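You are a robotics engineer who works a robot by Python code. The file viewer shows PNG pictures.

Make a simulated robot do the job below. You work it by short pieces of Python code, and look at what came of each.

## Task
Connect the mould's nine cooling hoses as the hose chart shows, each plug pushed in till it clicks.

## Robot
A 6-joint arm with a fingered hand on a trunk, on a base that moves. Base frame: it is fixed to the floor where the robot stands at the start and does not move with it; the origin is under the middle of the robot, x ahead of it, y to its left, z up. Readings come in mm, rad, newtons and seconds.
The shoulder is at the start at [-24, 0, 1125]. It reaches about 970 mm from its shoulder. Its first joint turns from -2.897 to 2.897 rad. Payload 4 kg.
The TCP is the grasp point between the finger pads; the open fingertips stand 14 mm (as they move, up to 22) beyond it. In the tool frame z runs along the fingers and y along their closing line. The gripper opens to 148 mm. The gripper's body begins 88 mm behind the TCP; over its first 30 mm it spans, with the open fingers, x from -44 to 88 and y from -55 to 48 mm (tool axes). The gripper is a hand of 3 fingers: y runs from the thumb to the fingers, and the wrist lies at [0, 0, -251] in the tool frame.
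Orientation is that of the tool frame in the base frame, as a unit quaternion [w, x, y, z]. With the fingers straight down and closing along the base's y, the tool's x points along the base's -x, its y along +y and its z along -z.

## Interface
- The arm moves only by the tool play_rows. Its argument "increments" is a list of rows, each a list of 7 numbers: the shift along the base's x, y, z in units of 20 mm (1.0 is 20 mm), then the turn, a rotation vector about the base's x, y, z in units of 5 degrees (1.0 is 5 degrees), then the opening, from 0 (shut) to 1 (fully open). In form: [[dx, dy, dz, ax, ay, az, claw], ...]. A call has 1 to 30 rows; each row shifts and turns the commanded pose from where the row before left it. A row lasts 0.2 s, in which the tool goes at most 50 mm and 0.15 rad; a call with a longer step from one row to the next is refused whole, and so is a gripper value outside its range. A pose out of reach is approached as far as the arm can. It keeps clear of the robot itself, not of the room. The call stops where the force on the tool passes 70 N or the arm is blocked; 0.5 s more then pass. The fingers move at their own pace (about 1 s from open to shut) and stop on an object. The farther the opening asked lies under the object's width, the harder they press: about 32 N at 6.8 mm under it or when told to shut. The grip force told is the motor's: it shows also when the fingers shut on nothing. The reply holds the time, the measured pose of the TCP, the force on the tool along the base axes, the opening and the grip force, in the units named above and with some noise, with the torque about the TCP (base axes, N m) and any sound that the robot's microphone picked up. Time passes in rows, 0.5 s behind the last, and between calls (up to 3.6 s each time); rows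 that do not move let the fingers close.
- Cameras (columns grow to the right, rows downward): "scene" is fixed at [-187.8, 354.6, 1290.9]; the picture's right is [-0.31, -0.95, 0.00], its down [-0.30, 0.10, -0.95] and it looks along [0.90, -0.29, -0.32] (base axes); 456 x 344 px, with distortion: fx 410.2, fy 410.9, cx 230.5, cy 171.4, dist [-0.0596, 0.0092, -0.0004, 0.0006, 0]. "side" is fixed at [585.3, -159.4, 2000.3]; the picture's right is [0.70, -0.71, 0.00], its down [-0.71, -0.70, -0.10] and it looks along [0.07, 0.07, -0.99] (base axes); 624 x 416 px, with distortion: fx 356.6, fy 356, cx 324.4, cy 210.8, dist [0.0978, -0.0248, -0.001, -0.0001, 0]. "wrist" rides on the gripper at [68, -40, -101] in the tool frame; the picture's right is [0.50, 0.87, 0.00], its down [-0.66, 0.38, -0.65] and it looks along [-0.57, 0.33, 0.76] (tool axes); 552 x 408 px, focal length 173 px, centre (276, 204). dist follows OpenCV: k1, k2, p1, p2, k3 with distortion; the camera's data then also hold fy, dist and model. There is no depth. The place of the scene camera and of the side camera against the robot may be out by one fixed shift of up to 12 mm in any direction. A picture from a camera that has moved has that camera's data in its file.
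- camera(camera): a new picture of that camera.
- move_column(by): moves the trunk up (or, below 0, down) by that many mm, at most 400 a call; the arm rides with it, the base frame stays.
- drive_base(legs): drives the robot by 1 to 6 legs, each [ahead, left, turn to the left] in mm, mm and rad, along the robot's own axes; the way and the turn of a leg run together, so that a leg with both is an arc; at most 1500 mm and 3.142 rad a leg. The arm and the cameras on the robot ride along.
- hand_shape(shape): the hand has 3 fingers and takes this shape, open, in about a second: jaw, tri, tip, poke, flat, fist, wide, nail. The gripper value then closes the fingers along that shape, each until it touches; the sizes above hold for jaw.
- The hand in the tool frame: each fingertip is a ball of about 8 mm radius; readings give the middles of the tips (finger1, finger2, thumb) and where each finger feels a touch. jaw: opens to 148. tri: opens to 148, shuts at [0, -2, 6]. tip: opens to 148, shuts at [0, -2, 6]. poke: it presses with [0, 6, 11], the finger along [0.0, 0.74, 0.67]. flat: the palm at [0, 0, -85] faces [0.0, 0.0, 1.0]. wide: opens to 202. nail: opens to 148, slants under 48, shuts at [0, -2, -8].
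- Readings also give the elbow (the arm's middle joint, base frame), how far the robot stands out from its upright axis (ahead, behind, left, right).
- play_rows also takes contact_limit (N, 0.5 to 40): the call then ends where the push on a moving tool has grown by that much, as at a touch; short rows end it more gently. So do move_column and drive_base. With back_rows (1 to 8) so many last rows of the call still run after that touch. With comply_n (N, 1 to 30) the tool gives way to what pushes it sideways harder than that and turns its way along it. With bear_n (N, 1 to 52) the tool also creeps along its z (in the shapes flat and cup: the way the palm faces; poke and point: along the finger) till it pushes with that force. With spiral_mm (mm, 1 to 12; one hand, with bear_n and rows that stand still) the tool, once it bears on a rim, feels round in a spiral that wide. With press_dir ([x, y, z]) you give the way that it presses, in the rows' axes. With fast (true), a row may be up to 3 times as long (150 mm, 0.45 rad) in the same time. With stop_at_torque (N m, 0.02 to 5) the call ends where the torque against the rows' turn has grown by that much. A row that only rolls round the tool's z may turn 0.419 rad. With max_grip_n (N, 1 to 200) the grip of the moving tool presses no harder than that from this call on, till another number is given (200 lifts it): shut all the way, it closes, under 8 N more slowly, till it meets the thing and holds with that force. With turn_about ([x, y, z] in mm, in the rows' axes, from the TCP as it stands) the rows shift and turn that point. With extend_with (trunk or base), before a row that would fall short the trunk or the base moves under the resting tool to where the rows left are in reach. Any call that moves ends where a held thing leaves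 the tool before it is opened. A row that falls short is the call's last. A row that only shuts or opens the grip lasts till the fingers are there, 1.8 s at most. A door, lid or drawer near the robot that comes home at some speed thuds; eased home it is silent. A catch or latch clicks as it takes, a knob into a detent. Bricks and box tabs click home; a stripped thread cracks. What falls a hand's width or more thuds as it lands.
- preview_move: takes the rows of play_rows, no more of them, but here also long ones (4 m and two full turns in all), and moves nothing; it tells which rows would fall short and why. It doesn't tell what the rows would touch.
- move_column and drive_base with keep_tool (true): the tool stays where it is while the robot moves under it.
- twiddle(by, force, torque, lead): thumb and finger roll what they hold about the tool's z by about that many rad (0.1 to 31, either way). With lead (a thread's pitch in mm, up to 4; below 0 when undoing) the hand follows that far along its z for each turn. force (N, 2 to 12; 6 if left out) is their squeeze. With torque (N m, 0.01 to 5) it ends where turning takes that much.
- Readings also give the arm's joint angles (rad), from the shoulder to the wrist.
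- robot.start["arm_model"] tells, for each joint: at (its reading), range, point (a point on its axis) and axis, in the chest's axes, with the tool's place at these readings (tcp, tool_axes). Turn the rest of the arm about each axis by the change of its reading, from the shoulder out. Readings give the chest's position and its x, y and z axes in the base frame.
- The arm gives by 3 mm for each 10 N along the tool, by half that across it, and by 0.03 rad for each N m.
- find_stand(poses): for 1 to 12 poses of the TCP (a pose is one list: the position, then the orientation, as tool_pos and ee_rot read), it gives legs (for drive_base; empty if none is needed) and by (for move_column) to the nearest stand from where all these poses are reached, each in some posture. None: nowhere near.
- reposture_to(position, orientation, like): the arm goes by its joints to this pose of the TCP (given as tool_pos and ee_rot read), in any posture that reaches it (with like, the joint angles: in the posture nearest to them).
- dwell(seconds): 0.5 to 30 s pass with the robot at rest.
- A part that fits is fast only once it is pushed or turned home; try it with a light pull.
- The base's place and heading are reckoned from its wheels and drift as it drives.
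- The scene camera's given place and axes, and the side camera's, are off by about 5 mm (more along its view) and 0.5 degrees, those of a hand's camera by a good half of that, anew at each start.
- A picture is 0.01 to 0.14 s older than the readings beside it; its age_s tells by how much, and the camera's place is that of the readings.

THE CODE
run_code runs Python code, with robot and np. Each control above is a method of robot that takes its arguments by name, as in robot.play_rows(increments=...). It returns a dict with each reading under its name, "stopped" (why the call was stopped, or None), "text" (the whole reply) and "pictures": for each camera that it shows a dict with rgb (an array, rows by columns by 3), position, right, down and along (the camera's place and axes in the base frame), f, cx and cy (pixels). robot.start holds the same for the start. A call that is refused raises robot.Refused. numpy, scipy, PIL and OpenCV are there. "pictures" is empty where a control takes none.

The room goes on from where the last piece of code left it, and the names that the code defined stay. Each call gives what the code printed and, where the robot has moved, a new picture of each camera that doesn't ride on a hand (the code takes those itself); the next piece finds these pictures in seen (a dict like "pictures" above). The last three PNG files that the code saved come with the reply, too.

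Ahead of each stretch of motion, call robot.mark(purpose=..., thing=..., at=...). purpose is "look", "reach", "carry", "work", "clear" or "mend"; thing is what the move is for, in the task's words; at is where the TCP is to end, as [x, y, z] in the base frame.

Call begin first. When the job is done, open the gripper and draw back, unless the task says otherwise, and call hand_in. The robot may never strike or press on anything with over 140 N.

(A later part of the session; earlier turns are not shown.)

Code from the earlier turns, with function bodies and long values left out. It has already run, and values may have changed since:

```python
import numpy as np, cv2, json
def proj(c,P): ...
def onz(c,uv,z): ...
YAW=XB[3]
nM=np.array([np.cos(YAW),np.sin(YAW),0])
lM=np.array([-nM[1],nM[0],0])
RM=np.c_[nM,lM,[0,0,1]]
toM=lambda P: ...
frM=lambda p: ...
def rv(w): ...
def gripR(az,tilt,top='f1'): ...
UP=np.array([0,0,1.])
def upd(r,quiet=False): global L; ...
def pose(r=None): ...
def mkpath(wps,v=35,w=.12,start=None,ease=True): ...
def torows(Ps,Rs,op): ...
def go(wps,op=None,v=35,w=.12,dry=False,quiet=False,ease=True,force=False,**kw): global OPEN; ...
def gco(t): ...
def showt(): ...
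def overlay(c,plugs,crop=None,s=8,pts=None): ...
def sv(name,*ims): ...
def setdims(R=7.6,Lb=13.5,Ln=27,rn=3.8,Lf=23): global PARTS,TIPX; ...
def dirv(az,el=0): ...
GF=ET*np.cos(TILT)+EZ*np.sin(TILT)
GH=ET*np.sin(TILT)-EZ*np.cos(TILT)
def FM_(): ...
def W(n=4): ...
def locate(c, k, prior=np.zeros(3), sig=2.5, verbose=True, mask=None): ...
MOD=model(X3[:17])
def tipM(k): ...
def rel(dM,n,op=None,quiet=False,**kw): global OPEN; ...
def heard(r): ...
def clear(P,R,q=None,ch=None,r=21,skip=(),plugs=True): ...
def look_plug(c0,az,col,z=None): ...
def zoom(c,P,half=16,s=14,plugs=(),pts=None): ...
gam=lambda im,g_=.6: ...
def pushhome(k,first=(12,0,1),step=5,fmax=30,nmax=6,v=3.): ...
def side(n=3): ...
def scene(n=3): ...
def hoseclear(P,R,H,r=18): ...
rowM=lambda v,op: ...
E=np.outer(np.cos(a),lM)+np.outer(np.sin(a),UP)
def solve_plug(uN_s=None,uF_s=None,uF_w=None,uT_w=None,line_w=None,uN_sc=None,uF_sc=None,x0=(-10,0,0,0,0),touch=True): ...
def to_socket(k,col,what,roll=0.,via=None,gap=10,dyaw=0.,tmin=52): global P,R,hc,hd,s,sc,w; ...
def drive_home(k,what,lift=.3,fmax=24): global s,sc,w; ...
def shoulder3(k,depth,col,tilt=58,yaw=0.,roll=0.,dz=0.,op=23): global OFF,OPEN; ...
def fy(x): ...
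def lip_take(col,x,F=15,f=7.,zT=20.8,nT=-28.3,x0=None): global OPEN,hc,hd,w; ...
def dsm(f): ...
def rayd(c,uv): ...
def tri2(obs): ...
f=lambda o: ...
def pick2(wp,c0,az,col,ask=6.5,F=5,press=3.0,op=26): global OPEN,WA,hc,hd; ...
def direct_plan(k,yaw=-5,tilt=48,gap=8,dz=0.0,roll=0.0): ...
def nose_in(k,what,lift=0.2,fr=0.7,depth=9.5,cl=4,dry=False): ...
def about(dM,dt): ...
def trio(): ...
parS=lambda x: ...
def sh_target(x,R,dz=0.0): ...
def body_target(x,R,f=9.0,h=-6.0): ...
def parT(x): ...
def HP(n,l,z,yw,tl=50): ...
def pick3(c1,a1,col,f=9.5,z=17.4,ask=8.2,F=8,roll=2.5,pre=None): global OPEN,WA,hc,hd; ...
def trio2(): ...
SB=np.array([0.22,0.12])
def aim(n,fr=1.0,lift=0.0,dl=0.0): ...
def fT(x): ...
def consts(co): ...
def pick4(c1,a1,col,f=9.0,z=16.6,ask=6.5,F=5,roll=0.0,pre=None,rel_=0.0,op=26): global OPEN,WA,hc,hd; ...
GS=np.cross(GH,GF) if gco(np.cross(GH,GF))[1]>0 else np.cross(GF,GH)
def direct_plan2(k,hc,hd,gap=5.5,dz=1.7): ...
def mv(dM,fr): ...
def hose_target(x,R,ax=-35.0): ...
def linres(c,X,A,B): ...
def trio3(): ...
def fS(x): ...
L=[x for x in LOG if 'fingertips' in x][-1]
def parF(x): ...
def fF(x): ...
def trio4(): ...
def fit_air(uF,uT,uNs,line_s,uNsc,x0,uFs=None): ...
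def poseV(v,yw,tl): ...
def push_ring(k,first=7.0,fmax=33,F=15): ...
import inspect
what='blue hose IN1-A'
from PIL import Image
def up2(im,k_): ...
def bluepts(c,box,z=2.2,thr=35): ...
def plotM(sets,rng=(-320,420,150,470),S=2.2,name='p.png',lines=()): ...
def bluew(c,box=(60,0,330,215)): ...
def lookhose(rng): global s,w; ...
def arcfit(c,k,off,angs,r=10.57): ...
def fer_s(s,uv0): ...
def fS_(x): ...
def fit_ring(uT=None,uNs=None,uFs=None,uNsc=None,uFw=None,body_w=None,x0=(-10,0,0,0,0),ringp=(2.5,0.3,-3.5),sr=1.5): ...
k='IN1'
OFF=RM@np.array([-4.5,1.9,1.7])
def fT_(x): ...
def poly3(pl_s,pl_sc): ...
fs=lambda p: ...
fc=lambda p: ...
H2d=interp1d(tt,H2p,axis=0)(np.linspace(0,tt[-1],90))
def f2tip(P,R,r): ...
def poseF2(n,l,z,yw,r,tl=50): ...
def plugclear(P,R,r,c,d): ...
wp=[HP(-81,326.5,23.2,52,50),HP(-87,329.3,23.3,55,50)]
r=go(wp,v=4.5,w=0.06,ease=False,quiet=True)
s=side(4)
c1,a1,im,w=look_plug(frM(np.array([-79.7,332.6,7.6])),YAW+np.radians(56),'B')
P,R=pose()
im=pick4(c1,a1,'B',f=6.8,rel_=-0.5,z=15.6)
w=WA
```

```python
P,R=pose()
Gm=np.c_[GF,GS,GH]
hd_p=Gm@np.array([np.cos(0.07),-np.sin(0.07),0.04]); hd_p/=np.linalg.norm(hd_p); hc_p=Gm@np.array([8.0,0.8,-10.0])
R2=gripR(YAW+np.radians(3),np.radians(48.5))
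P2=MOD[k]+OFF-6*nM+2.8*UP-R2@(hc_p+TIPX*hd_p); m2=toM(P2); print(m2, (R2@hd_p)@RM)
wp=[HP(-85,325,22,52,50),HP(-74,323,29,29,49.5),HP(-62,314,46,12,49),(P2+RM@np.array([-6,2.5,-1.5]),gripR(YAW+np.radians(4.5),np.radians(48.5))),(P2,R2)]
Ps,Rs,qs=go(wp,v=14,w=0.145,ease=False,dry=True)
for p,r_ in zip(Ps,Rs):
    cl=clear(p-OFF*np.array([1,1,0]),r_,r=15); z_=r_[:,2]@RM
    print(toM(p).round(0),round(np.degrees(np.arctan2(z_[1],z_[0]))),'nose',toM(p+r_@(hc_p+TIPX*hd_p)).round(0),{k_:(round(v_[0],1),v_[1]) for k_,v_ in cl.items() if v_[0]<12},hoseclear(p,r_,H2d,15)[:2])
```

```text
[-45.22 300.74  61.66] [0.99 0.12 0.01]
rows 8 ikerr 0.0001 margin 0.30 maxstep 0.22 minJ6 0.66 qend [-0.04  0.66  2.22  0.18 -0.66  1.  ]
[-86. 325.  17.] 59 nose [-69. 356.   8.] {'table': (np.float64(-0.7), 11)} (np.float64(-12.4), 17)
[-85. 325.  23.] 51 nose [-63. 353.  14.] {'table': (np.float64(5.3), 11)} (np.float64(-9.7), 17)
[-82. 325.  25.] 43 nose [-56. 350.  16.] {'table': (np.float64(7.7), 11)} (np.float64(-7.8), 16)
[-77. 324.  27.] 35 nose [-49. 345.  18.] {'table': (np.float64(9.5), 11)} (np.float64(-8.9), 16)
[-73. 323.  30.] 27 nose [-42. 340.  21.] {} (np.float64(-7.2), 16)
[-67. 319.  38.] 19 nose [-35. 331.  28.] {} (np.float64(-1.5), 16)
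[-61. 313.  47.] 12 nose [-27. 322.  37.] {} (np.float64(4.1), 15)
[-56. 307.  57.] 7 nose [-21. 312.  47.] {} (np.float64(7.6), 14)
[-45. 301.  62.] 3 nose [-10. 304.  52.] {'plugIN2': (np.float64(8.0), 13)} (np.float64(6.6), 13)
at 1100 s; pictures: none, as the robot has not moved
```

```python
wp=[HP(-86,327,22,52,50),HP(-75,329,30,29,49.5),HP(-62,317,47,12,49),(P2+RM@np.array([-6,3.5,-1.5]),gripR(YAW+np.radians(4.5),np.radians(48.5))),(P2,R2)]
robot.mark(purpose='carry',thing=what,at=P2.tolist())
r=go(wp,v=15,w=0.145,ease=False,quiet=True)
print(r['stopped'],toM(pose()[0]),FM_(),L['grip_width'],L['gripper_force'],L['time'],heard(r)); showt()
w=W(2); s=side(2); sc=scene(2)
hc,hd=hc_p,hd_p
OFFn=locate(w,k,OFF); print(OFFn@RM,'tip',tipM(k))
sv('c1.png',gam(overlay(w,[],(250,145,320,220),10),0.55),gam(zoom(sc,MOD[k]-24*nM,11,24),0.6),gam(zoom(s,MOD[k]-30*nM,12,26),0.7))
```

```text
None [-43.33 303.2   59.63] [-0.82 -0.27 -0.1 ] 13.8 3.3 1101.5 []
tips(f,s,h) [[9.6, -0.6, 5.1], [1.1, 15.1, -8.1], [-1.1, -13.1, -8.9]] touch [[9.5, 0.9, -2.0], [0.4, 9.6, -8.2], [0.3, -6.7, -9.4]]
rings [('IN1', [2.3, 1.6], np.float64(10.49), 18)] off M [-4.43  2.22  1.56] res 0.0 dP [-0.31 -1.71  1.52]
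[-4.43  2.22  1.56] tip [-4.16  2.55  0.6 ]
at 1102 s; pictures: scene, side, c1.png
```

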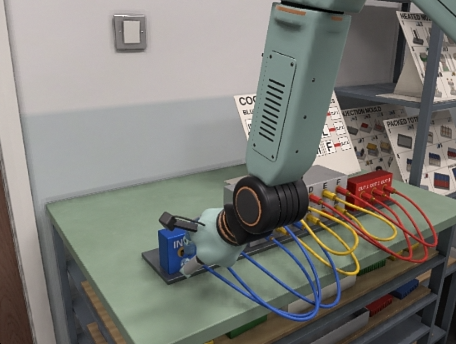

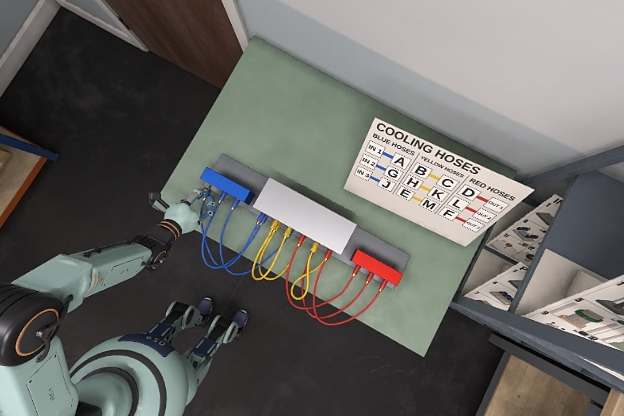

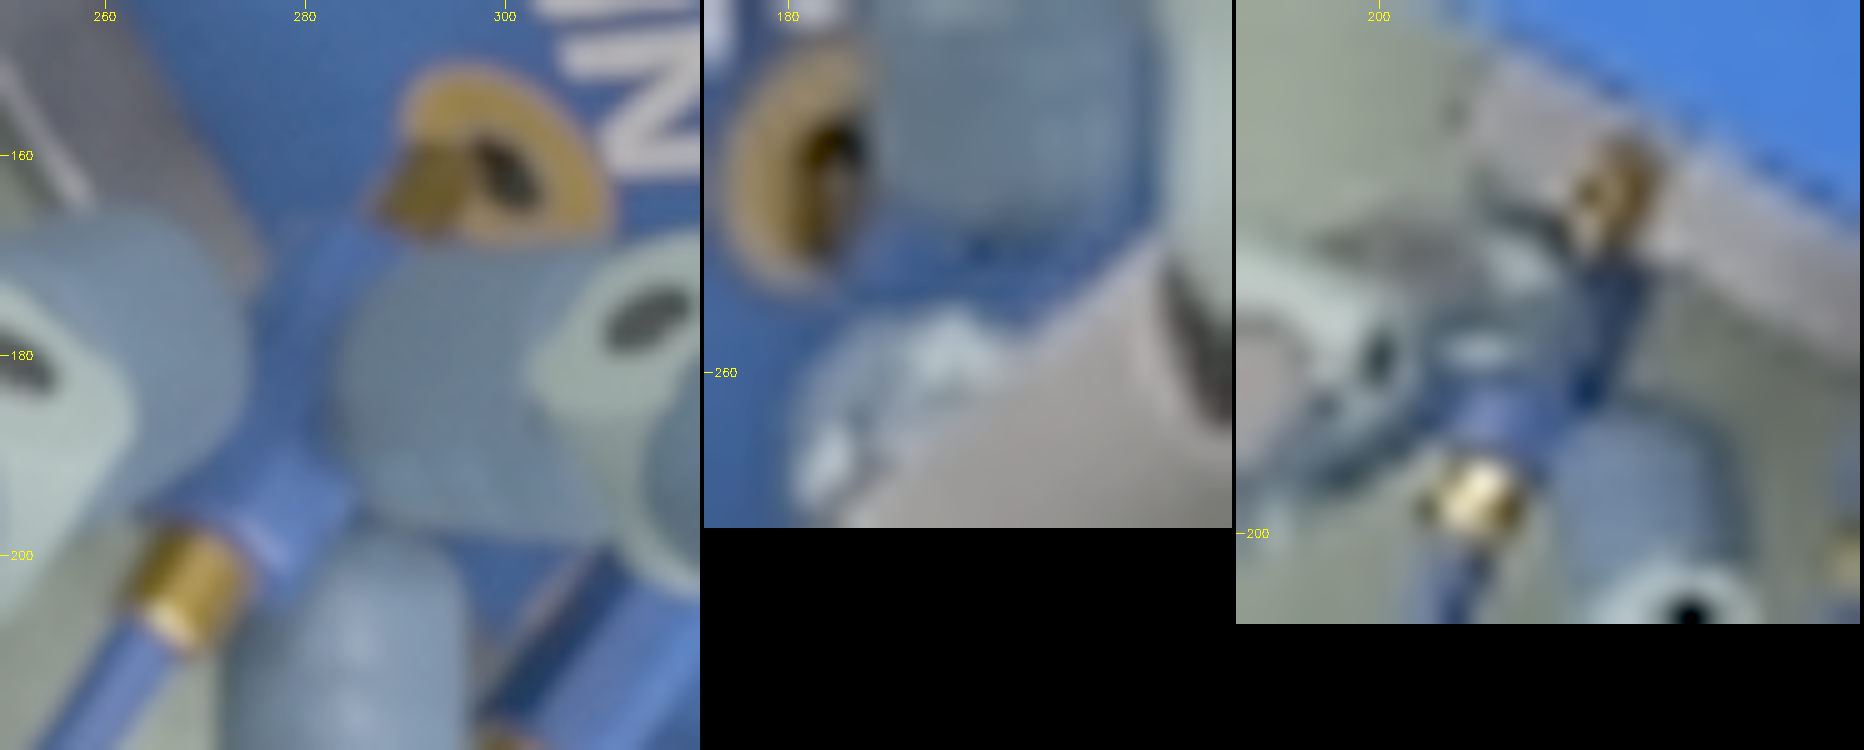

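```python
OFF=0.5*(OFF+OFFn)
hc,hd=solve_plug(np.array([209.2,187.0])+SB,np.array([203.6,198.6])+SB,(268.3,203.3),(293.2,162.2),x0=(-4,2,0,0.1,0))
P,R=pose(); c=P+R@hc; d=R@hd
sv('c2.png',gam(overlay(w,[(c,d)],(250,145,320,220),10,np.vstack([proj(w,MOD[k]+OFF+10.5*E),proj(w,MOD[k]+OFF+3.7*E)])),0.55),gam(zoom(sc,MOD[k]-24*nM,11,24,plugs=[(c-OFF,d)]),0.6),gam(zoom(s,MOD[k]-30*nM,12,26,plugs=[(c-OFF,d)]),0.7))
p0=proj(w,MOD[k]+OFF)[0]; print(p0,[ (proj(w,MOD[k]+OFF+v_)[0]-p0).round(2) for v_ in (nM,lM,UP)])
```

```text
tip [-4.9  3.5 -2.1] yaw,pitch [ 8.  -6.1] res [ 0.4  0.2  1.  -0.4  0.5  1.   0.4 -0.1  0.4  2.1 -0.2] sd [0.4 0.5 0.7]
in hand [ 7.6  0.  -9.6] [ 0.99 -0.08 -0.08]
[300.09 162.02] [array([ 0.63, -0.7 ]), array([-0.45, -0.95]), array([ 0.87, -0.03])]
at 1102 s; pictures: c2.png
```

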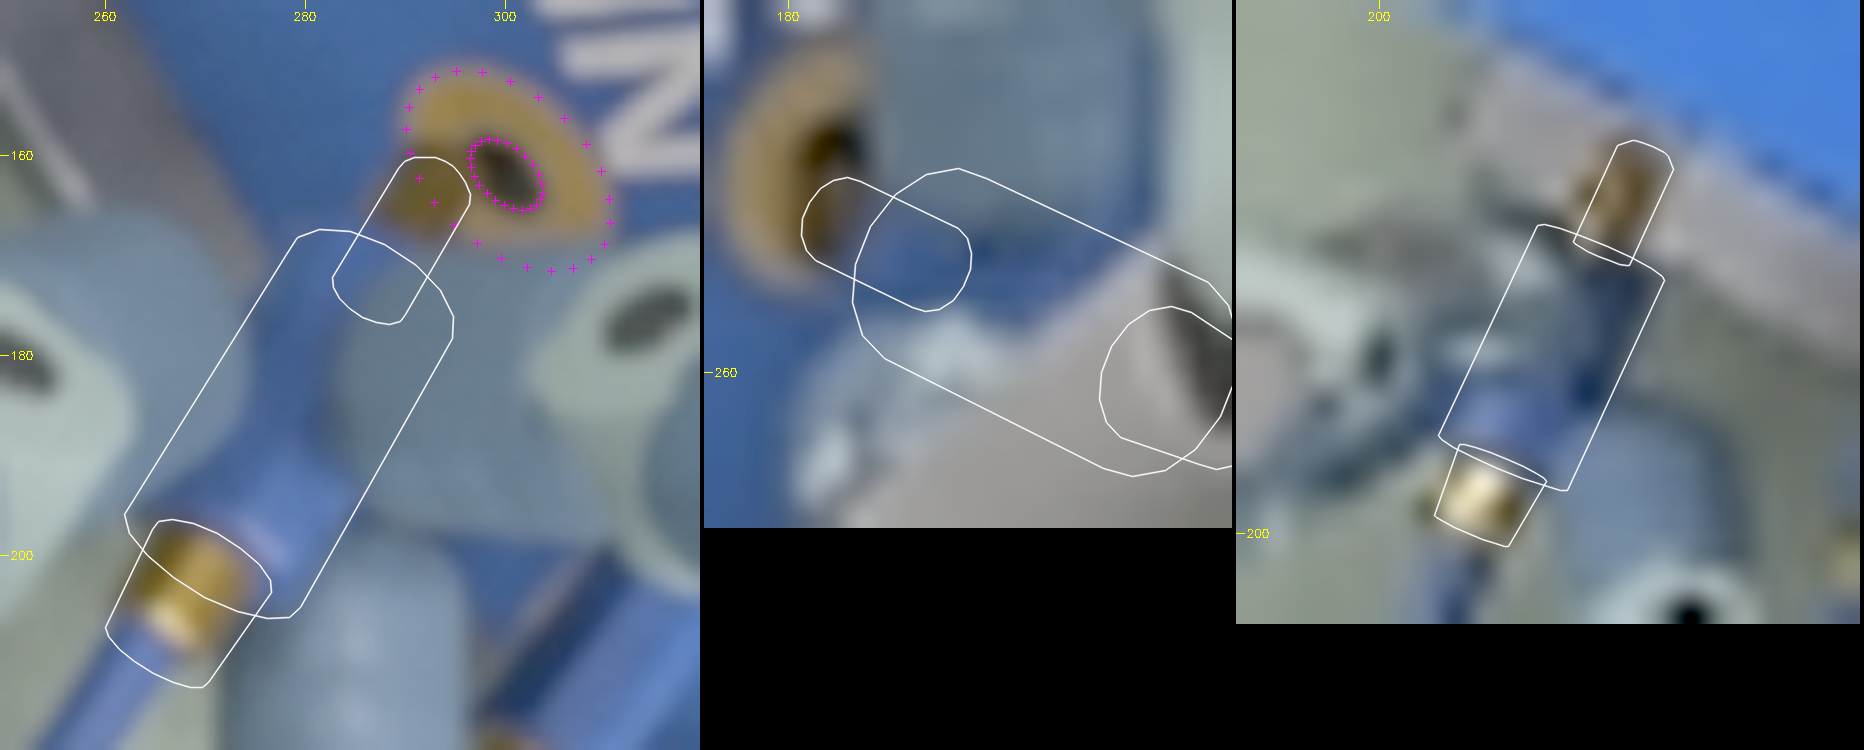

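```python
P,R=pose(); d=R@hd; dt_=dirv(YAW+np.radians(5),np.radians(-1.5)); R1=rv(np.cross(d,dt_))@R
def at_(n,dl,dz): return (MOD[k]+OFF+n*nM+dl*lM+dz*UP-R1@(hc+TIPX*hd),R1)
wp=[at_(-3.5,-0.5,0.7),at_(6.5,-0.5,0.6)]
print([toM(p).round(1) for p,_ in wp],toM(P))
r=go(wp,v=2.8,w=0.05,ease=False,quiet=True,contact_limit=2.5)
print(r['stopped'],toM(pose()[0]),FM_(),L['grip_width'],L['gripper_force'],L['time'],heard(r),'tip',tipM(k)); showt()
w=W(3); s=side(3); sc=scene(2)
u1=fer_s(s,(204,197)); print(u1,toM(onz(s,u1,MOD[k][2])))
sv('c1.png',gam(overlay(w,[],(250,145,320,220),10),0.55),gam(zoom(sc,MOD[k]-24*nM,11,24),0.6),gam(zoom(s,MOD[k]-30*nM,12,26),0.7))
O2=arcfit(w,k,OFF,np.arange(-45,135,7.5))
sv('c2.png',gam(overlay(w,[],(280,150,312,176),26),0.45),gam(overlay(w,[],(280,150,312,176),26,np.vstack([proj(w,MOD[k]+O2+3.7*E),proj(w,MOD[k]+O2+10.57*E)])),0.45))
```

```text
[array([-43.1, 300.9,  59.6]), array([-33.1, 300.9,  59.5])] [-43.33 303.2   59.63]
STOPPED stopped in row 6: the force on the tool changed by as much as was asked; the commanded pose now lies on the row's line, as far along as the tool got
stopped in row 6: the force on the tool changed by as much as was asked; the commanded pose now lies on the row's line, as far along as the tool got [-36.34 298.03  58.63] [-1.21  0.48 -0.3 ] 13.7 3.2 1104.5 [] tip [ 3.25 -3.45 -0.22]
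tips(f,s,h) [[9.6, -0.6, 5.1], [0.5, 16.1, -8.9], [-1.1, -13.1, -8.9]] touch [None, [1.5, 9.2, -9.3], [0.5, -6.4, -7.9]]
[205.99 197.81] [-44.76 296.45  47.34]
24 [0.18 0.32] 0.56 [ 0.48  0.58 10.26]
at 1104 s; pictures: scene, side, c1.png, c2.png
```

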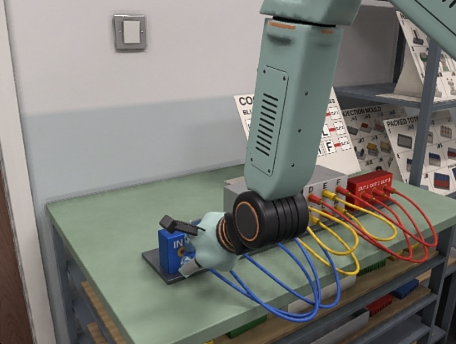

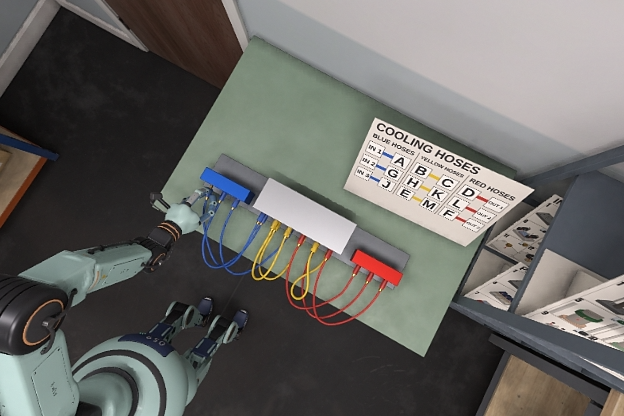

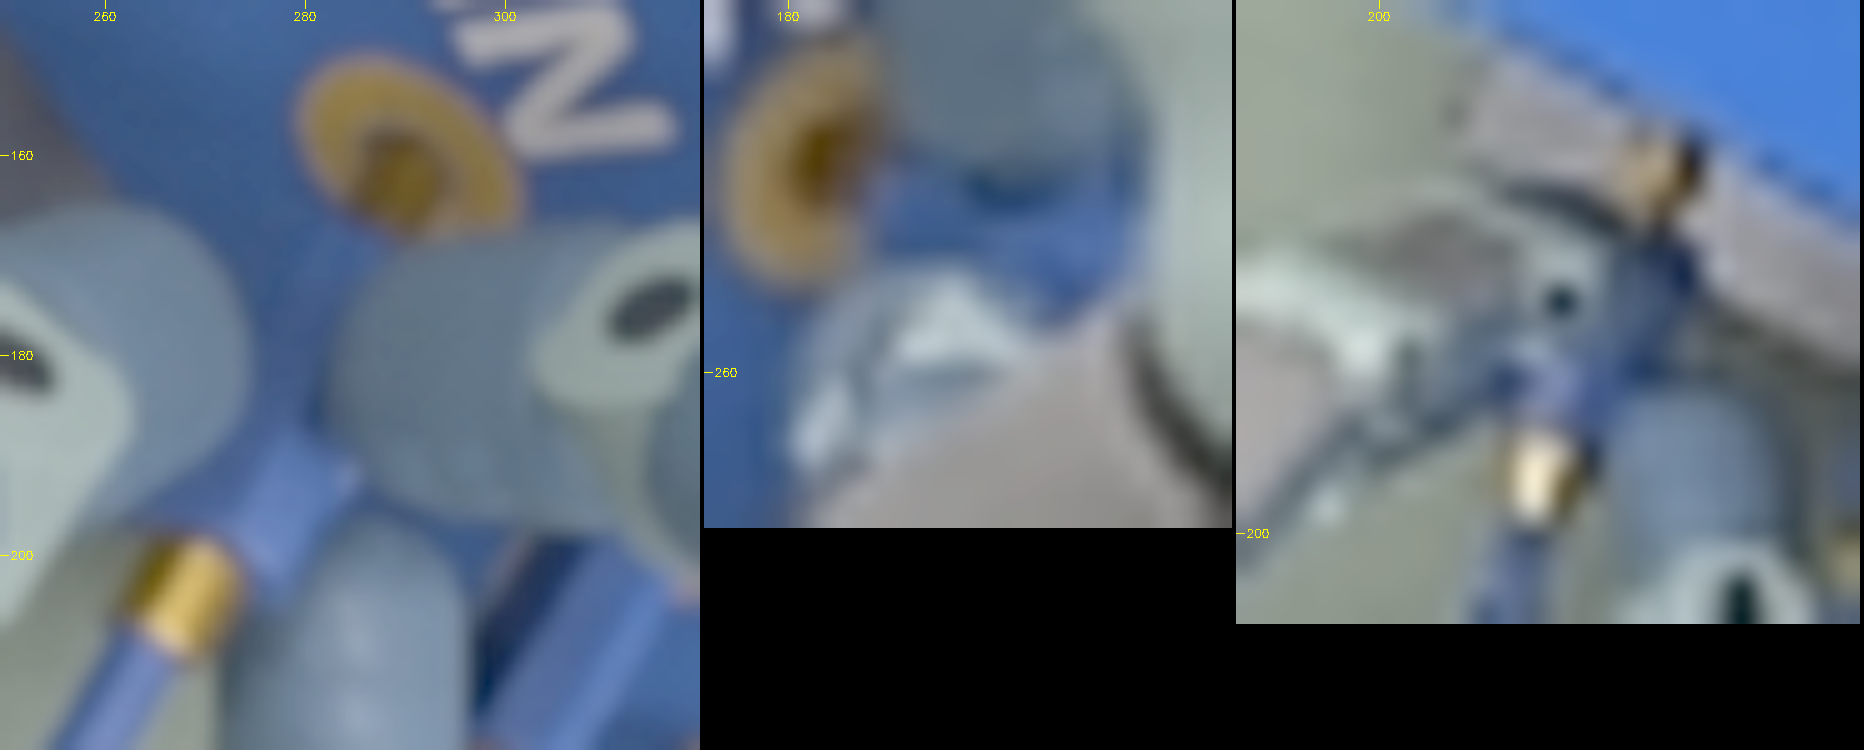

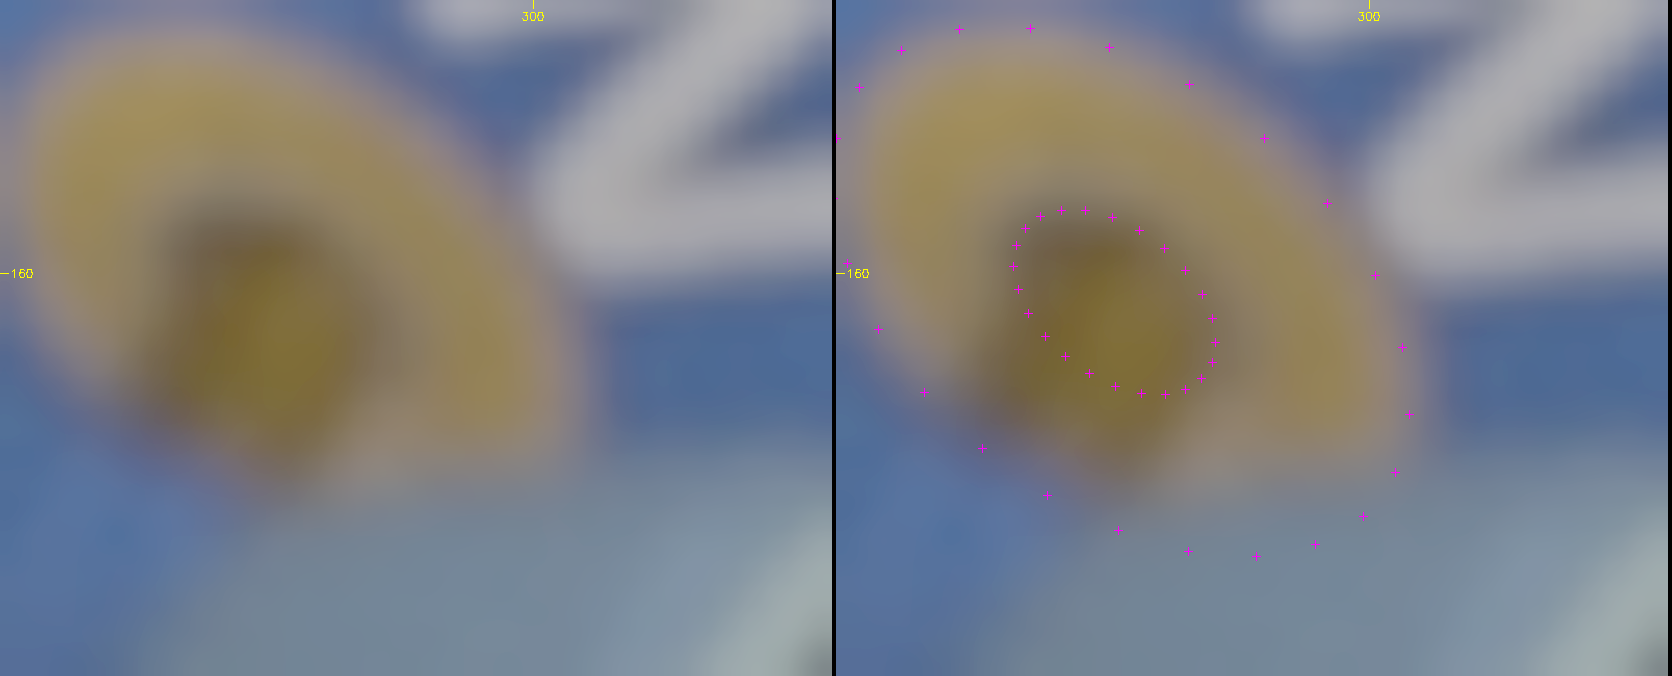

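```python
r=rel([2.8,2.2,-1.6],2,quiet=True)
print(r['stopped'],toM(pose()[0]),FM_(),L['grip_width'],L['gripper_force'],L['time'],heard(r)); showt()
s=side(2); w=W(2); u1=fer_s(s,(205,197)); print(u1,toM(onz(s,u1,MOD[k][2])))
sv('c1.png',gam(overlay(w,[],(250,145,320,220),10),0.55),gam(zoom(s,MOD[k]-30*nM,12,26),0.7))
```

```text
None [-36.36 300.02  56.93] [-2.66 -1.17 -0.5 ] 13.8 4.8 1105.3 []
tips(f,s,h) [[9.6, -0.6, 5.1], [0.5, 16.1, -8.9], [-1.1, -13.1, -8.9]] touch [None, [-0.5, 9.4, -9.4], [0.4, -6.8, -9.5]]
[205.52 197.47] [-44.54 298.22  47.34]
at 1105 s; pictures: scene, side, c1.png
```

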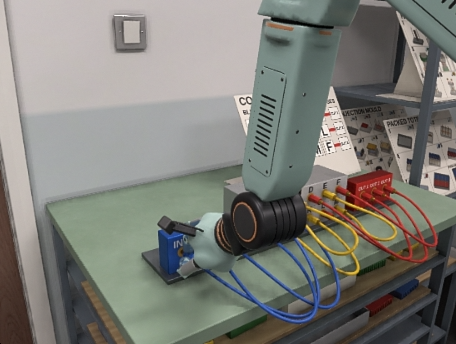

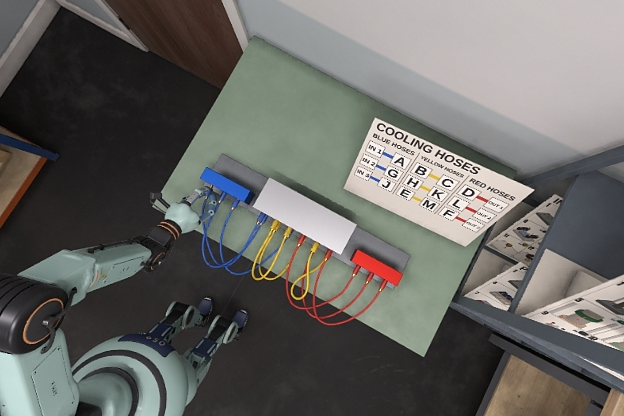

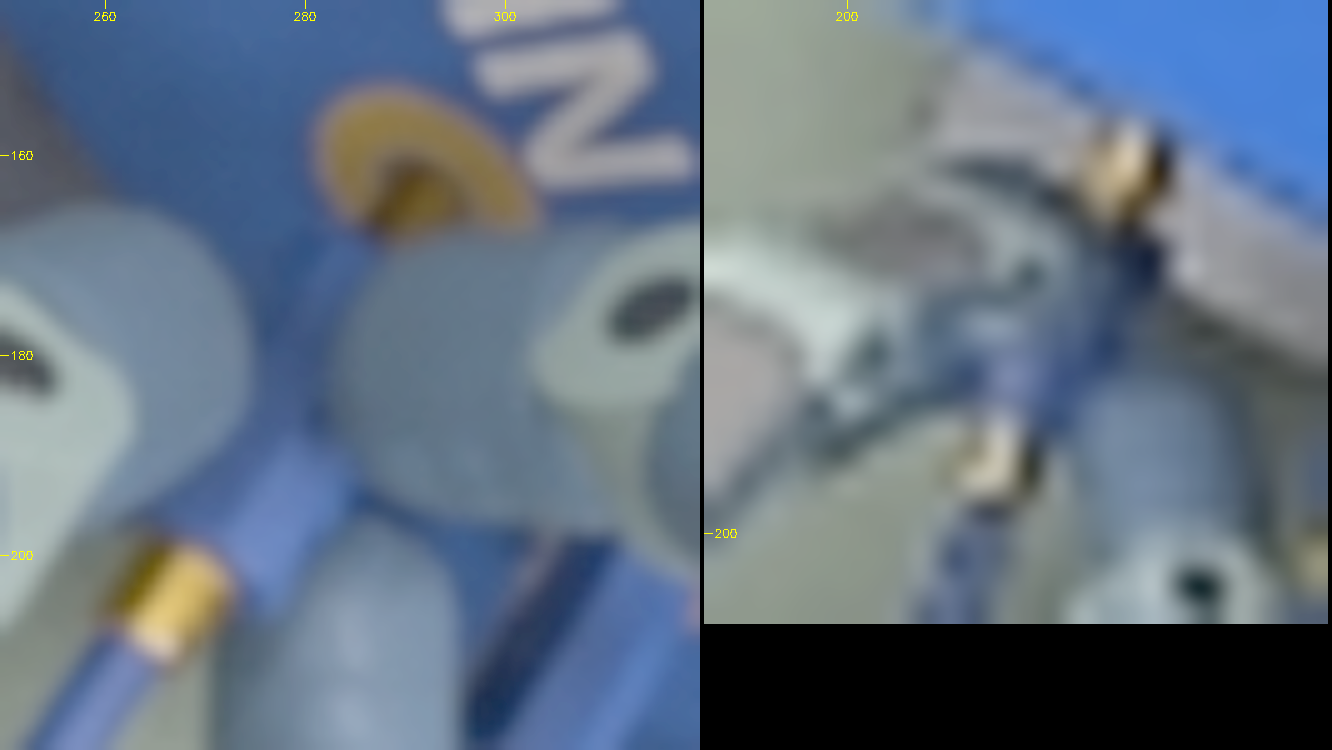

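```python
robot.mark(purpose='reach',thing=what,at=frM(np.array([-65,295,39.])).tolist())
P,R=pose(); m=toM(P)
OPEN=24/148
wp=[(P+RM@np.array([-4.0,-0.5,2.]),R),HP(-57,297.5,54,-2,59),HP(-67,296,46,-5,71)]
Ps,Rs=mkpath(wp[1:],9,0.09,start=wp[0],ease=True)
rows=[rowM([-1.3,-0.2,0.7],OPEN),rowM([-1.3,-0.2,0.7],OPEN),rowM([-1.4,-0.1,0.6],OPEN)]+torows(Ps,Rs,OPEN)
print(len(rows),hoseclear(*wp[-1],H2d,20))
r=upd(robot.play_rows(increments=rows),True)
print(r['stopped'],toM(pose()[0]),FM_(),L['grip_width'],L['gripper_force'],L['time'],heard(r)); showt()
w=W(4); s=side(4); sc=scene(4)
sv('c3.png',gam(overlay(w,[],(235,120,325,240),7),0.55),gam(zoom(sc,MOD[k]-38*nM,18,15),0.6),gam(zoom(s,MOD[k]-38*nM,16,18),0.7))
Image.fromarray(up2(gam(w['rgb']),1.6)).save('a_w2.png')
```

```text
9 (np.float64(-8.2), 15, array([-104.8 ,  255.87,   30.16]))
None [-65.62 297.68  46.53] [-0.19  0.06 -0.2 ] 25.4 0.0 1107.6 []
tips(f,s,h) [[16.1, -0.7, 11.5], [-2.2, 16.4, -10.7], [-1.5, -16.8, -11.7]] touch []
at 1108 s; pictures: scene, side, c3.png, a_w2.png
```

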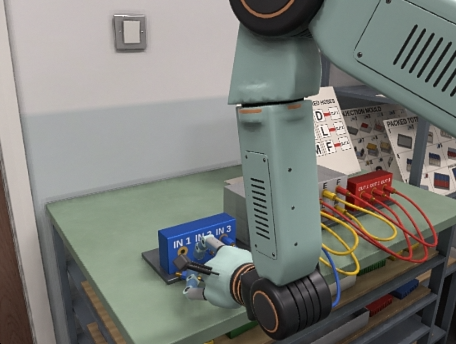

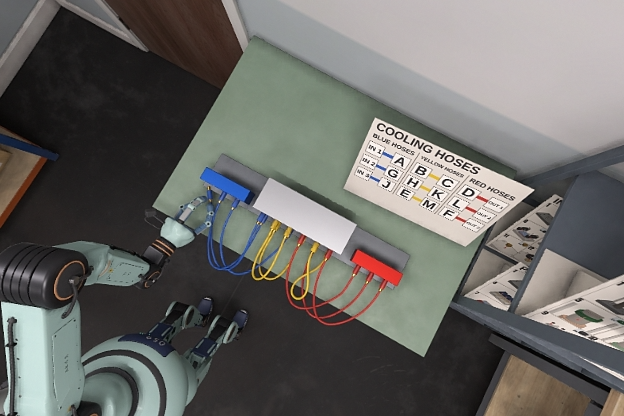

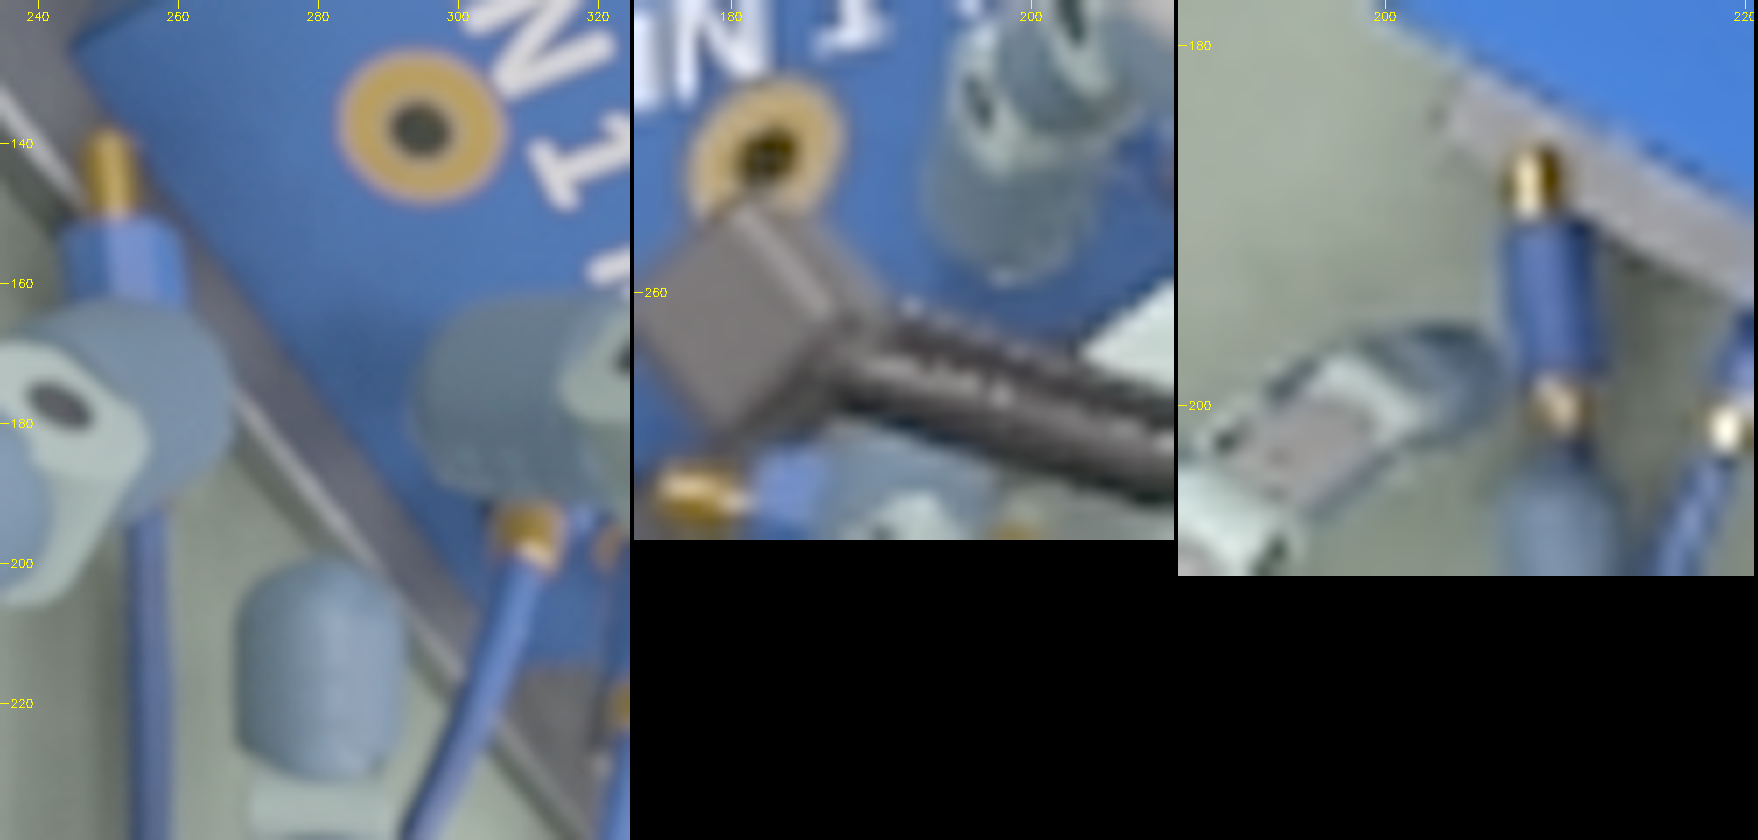

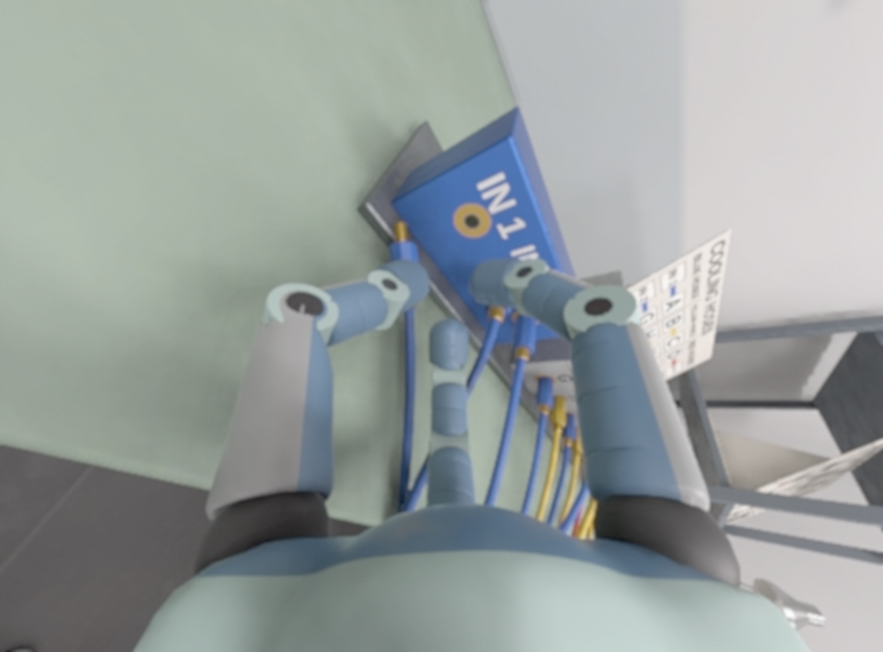

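```python
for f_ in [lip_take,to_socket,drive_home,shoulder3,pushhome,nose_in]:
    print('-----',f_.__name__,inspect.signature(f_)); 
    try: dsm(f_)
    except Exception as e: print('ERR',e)
```

```text
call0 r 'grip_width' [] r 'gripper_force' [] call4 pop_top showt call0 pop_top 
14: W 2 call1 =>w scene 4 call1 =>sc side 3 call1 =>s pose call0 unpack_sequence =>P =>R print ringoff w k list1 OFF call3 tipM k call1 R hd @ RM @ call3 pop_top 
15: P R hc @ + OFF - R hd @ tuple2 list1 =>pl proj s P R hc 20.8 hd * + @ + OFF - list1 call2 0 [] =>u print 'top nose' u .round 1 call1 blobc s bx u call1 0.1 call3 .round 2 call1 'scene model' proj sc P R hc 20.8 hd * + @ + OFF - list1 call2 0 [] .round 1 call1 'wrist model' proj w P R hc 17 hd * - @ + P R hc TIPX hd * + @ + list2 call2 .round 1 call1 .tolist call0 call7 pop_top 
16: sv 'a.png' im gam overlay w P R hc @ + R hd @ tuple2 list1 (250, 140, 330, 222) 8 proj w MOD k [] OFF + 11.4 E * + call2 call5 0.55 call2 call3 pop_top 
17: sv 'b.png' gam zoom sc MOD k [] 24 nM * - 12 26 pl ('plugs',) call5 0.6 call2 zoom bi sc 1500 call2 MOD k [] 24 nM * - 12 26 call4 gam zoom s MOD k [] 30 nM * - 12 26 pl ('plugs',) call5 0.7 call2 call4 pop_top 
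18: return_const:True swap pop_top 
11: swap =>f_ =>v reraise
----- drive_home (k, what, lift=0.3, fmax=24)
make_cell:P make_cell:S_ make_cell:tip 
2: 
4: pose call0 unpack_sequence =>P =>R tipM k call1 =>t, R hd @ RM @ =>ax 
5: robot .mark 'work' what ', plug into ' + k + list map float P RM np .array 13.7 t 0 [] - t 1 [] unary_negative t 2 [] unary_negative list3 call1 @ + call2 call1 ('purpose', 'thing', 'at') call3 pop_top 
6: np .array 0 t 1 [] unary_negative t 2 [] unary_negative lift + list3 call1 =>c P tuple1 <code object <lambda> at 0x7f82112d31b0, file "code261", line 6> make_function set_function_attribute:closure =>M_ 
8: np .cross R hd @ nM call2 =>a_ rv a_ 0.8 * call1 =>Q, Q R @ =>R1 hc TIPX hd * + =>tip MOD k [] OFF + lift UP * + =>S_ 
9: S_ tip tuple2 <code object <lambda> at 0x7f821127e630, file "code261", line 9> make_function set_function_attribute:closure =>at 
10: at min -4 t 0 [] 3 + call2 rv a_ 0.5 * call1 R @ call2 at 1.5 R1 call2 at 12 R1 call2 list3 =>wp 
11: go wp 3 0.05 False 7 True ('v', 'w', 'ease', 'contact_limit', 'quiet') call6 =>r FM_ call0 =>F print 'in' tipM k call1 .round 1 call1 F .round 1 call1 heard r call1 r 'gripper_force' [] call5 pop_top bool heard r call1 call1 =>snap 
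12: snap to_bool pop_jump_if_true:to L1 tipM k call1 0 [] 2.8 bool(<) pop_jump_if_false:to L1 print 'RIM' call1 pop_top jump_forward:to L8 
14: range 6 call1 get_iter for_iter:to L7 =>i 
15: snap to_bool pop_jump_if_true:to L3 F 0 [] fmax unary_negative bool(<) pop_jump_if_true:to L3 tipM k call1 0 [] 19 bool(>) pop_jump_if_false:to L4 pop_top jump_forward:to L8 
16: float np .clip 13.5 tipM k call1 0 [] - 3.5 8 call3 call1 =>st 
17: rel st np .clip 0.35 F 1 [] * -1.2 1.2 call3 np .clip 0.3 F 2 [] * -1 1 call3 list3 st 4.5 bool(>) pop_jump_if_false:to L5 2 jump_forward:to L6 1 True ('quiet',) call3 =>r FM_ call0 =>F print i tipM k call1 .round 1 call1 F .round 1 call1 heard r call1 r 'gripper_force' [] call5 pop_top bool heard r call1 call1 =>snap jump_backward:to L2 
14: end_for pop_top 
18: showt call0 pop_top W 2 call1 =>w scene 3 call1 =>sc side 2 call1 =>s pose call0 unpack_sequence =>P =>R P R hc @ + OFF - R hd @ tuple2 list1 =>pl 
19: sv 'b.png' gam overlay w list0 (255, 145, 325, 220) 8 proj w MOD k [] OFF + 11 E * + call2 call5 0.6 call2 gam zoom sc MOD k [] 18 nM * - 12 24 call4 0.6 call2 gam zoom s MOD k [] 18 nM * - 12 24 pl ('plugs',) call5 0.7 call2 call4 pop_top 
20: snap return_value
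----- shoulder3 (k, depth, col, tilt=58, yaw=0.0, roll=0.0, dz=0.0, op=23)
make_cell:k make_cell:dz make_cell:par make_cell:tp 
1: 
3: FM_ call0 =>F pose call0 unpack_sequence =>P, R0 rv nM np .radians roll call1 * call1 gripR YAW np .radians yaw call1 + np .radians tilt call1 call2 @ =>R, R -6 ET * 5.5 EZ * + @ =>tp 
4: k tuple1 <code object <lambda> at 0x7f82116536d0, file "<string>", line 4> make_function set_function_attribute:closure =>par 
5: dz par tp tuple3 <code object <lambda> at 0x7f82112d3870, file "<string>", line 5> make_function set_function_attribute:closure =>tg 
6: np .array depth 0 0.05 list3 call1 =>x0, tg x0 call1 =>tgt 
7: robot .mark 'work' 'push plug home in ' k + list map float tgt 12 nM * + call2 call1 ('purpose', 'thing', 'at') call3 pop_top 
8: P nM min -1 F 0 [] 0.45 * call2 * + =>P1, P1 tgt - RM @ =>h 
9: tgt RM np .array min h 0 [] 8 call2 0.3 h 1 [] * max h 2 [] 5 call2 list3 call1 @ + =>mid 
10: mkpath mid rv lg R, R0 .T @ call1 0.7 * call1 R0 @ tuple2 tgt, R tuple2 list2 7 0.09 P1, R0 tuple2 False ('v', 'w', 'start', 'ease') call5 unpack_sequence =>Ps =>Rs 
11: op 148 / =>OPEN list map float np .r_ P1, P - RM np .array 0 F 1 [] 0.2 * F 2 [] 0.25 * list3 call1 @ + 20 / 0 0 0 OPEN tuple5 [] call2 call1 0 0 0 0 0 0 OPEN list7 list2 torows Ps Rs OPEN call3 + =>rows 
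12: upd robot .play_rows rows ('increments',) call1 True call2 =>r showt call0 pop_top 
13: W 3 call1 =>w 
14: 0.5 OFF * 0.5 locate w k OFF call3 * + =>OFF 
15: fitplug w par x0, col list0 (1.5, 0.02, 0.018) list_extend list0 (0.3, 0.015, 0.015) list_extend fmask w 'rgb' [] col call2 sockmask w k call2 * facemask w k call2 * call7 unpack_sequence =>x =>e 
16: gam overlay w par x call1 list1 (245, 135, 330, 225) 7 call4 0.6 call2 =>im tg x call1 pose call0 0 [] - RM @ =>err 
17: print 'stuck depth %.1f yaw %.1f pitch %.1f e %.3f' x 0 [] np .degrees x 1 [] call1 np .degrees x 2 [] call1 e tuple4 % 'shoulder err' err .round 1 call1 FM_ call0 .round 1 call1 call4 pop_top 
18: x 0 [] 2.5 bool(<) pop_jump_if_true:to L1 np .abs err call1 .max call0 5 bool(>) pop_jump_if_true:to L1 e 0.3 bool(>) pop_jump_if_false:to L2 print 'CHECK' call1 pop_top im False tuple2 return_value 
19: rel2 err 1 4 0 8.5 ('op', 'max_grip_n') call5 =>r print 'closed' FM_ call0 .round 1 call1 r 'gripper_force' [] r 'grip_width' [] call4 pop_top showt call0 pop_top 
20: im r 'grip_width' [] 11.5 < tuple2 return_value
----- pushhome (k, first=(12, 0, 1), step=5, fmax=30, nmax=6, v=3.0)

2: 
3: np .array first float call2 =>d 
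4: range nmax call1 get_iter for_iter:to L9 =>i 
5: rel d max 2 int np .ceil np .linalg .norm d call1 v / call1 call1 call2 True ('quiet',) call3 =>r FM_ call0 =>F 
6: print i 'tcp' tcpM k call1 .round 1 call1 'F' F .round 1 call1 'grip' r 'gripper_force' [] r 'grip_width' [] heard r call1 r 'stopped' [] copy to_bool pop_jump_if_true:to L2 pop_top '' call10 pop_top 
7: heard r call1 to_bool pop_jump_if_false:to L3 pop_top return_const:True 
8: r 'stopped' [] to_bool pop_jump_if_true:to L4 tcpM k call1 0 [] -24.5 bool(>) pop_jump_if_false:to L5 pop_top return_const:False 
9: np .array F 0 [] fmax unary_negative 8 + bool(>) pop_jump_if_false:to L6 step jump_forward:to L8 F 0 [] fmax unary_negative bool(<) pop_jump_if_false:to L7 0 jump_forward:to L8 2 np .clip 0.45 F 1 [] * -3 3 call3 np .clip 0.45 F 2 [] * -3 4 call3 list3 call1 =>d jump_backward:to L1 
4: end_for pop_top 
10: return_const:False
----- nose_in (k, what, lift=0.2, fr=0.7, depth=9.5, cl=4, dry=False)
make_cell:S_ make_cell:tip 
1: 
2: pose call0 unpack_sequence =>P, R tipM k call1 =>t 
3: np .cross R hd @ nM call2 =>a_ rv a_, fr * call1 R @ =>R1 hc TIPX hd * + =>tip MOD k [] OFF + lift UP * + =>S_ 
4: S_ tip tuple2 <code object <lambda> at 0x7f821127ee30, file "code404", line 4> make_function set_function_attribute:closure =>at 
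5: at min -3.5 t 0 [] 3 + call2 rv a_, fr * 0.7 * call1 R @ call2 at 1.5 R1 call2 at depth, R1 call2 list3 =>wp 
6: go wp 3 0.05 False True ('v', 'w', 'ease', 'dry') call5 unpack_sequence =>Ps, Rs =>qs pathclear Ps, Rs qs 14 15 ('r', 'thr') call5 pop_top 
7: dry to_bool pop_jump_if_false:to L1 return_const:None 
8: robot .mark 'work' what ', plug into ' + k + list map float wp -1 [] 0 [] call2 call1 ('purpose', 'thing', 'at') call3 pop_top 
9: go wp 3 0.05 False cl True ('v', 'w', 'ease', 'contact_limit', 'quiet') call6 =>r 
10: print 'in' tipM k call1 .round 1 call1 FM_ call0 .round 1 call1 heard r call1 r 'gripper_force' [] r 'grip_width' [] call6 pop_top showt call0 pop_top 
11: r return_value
at 1108 s; pictures: none, as the robot has not moved
```

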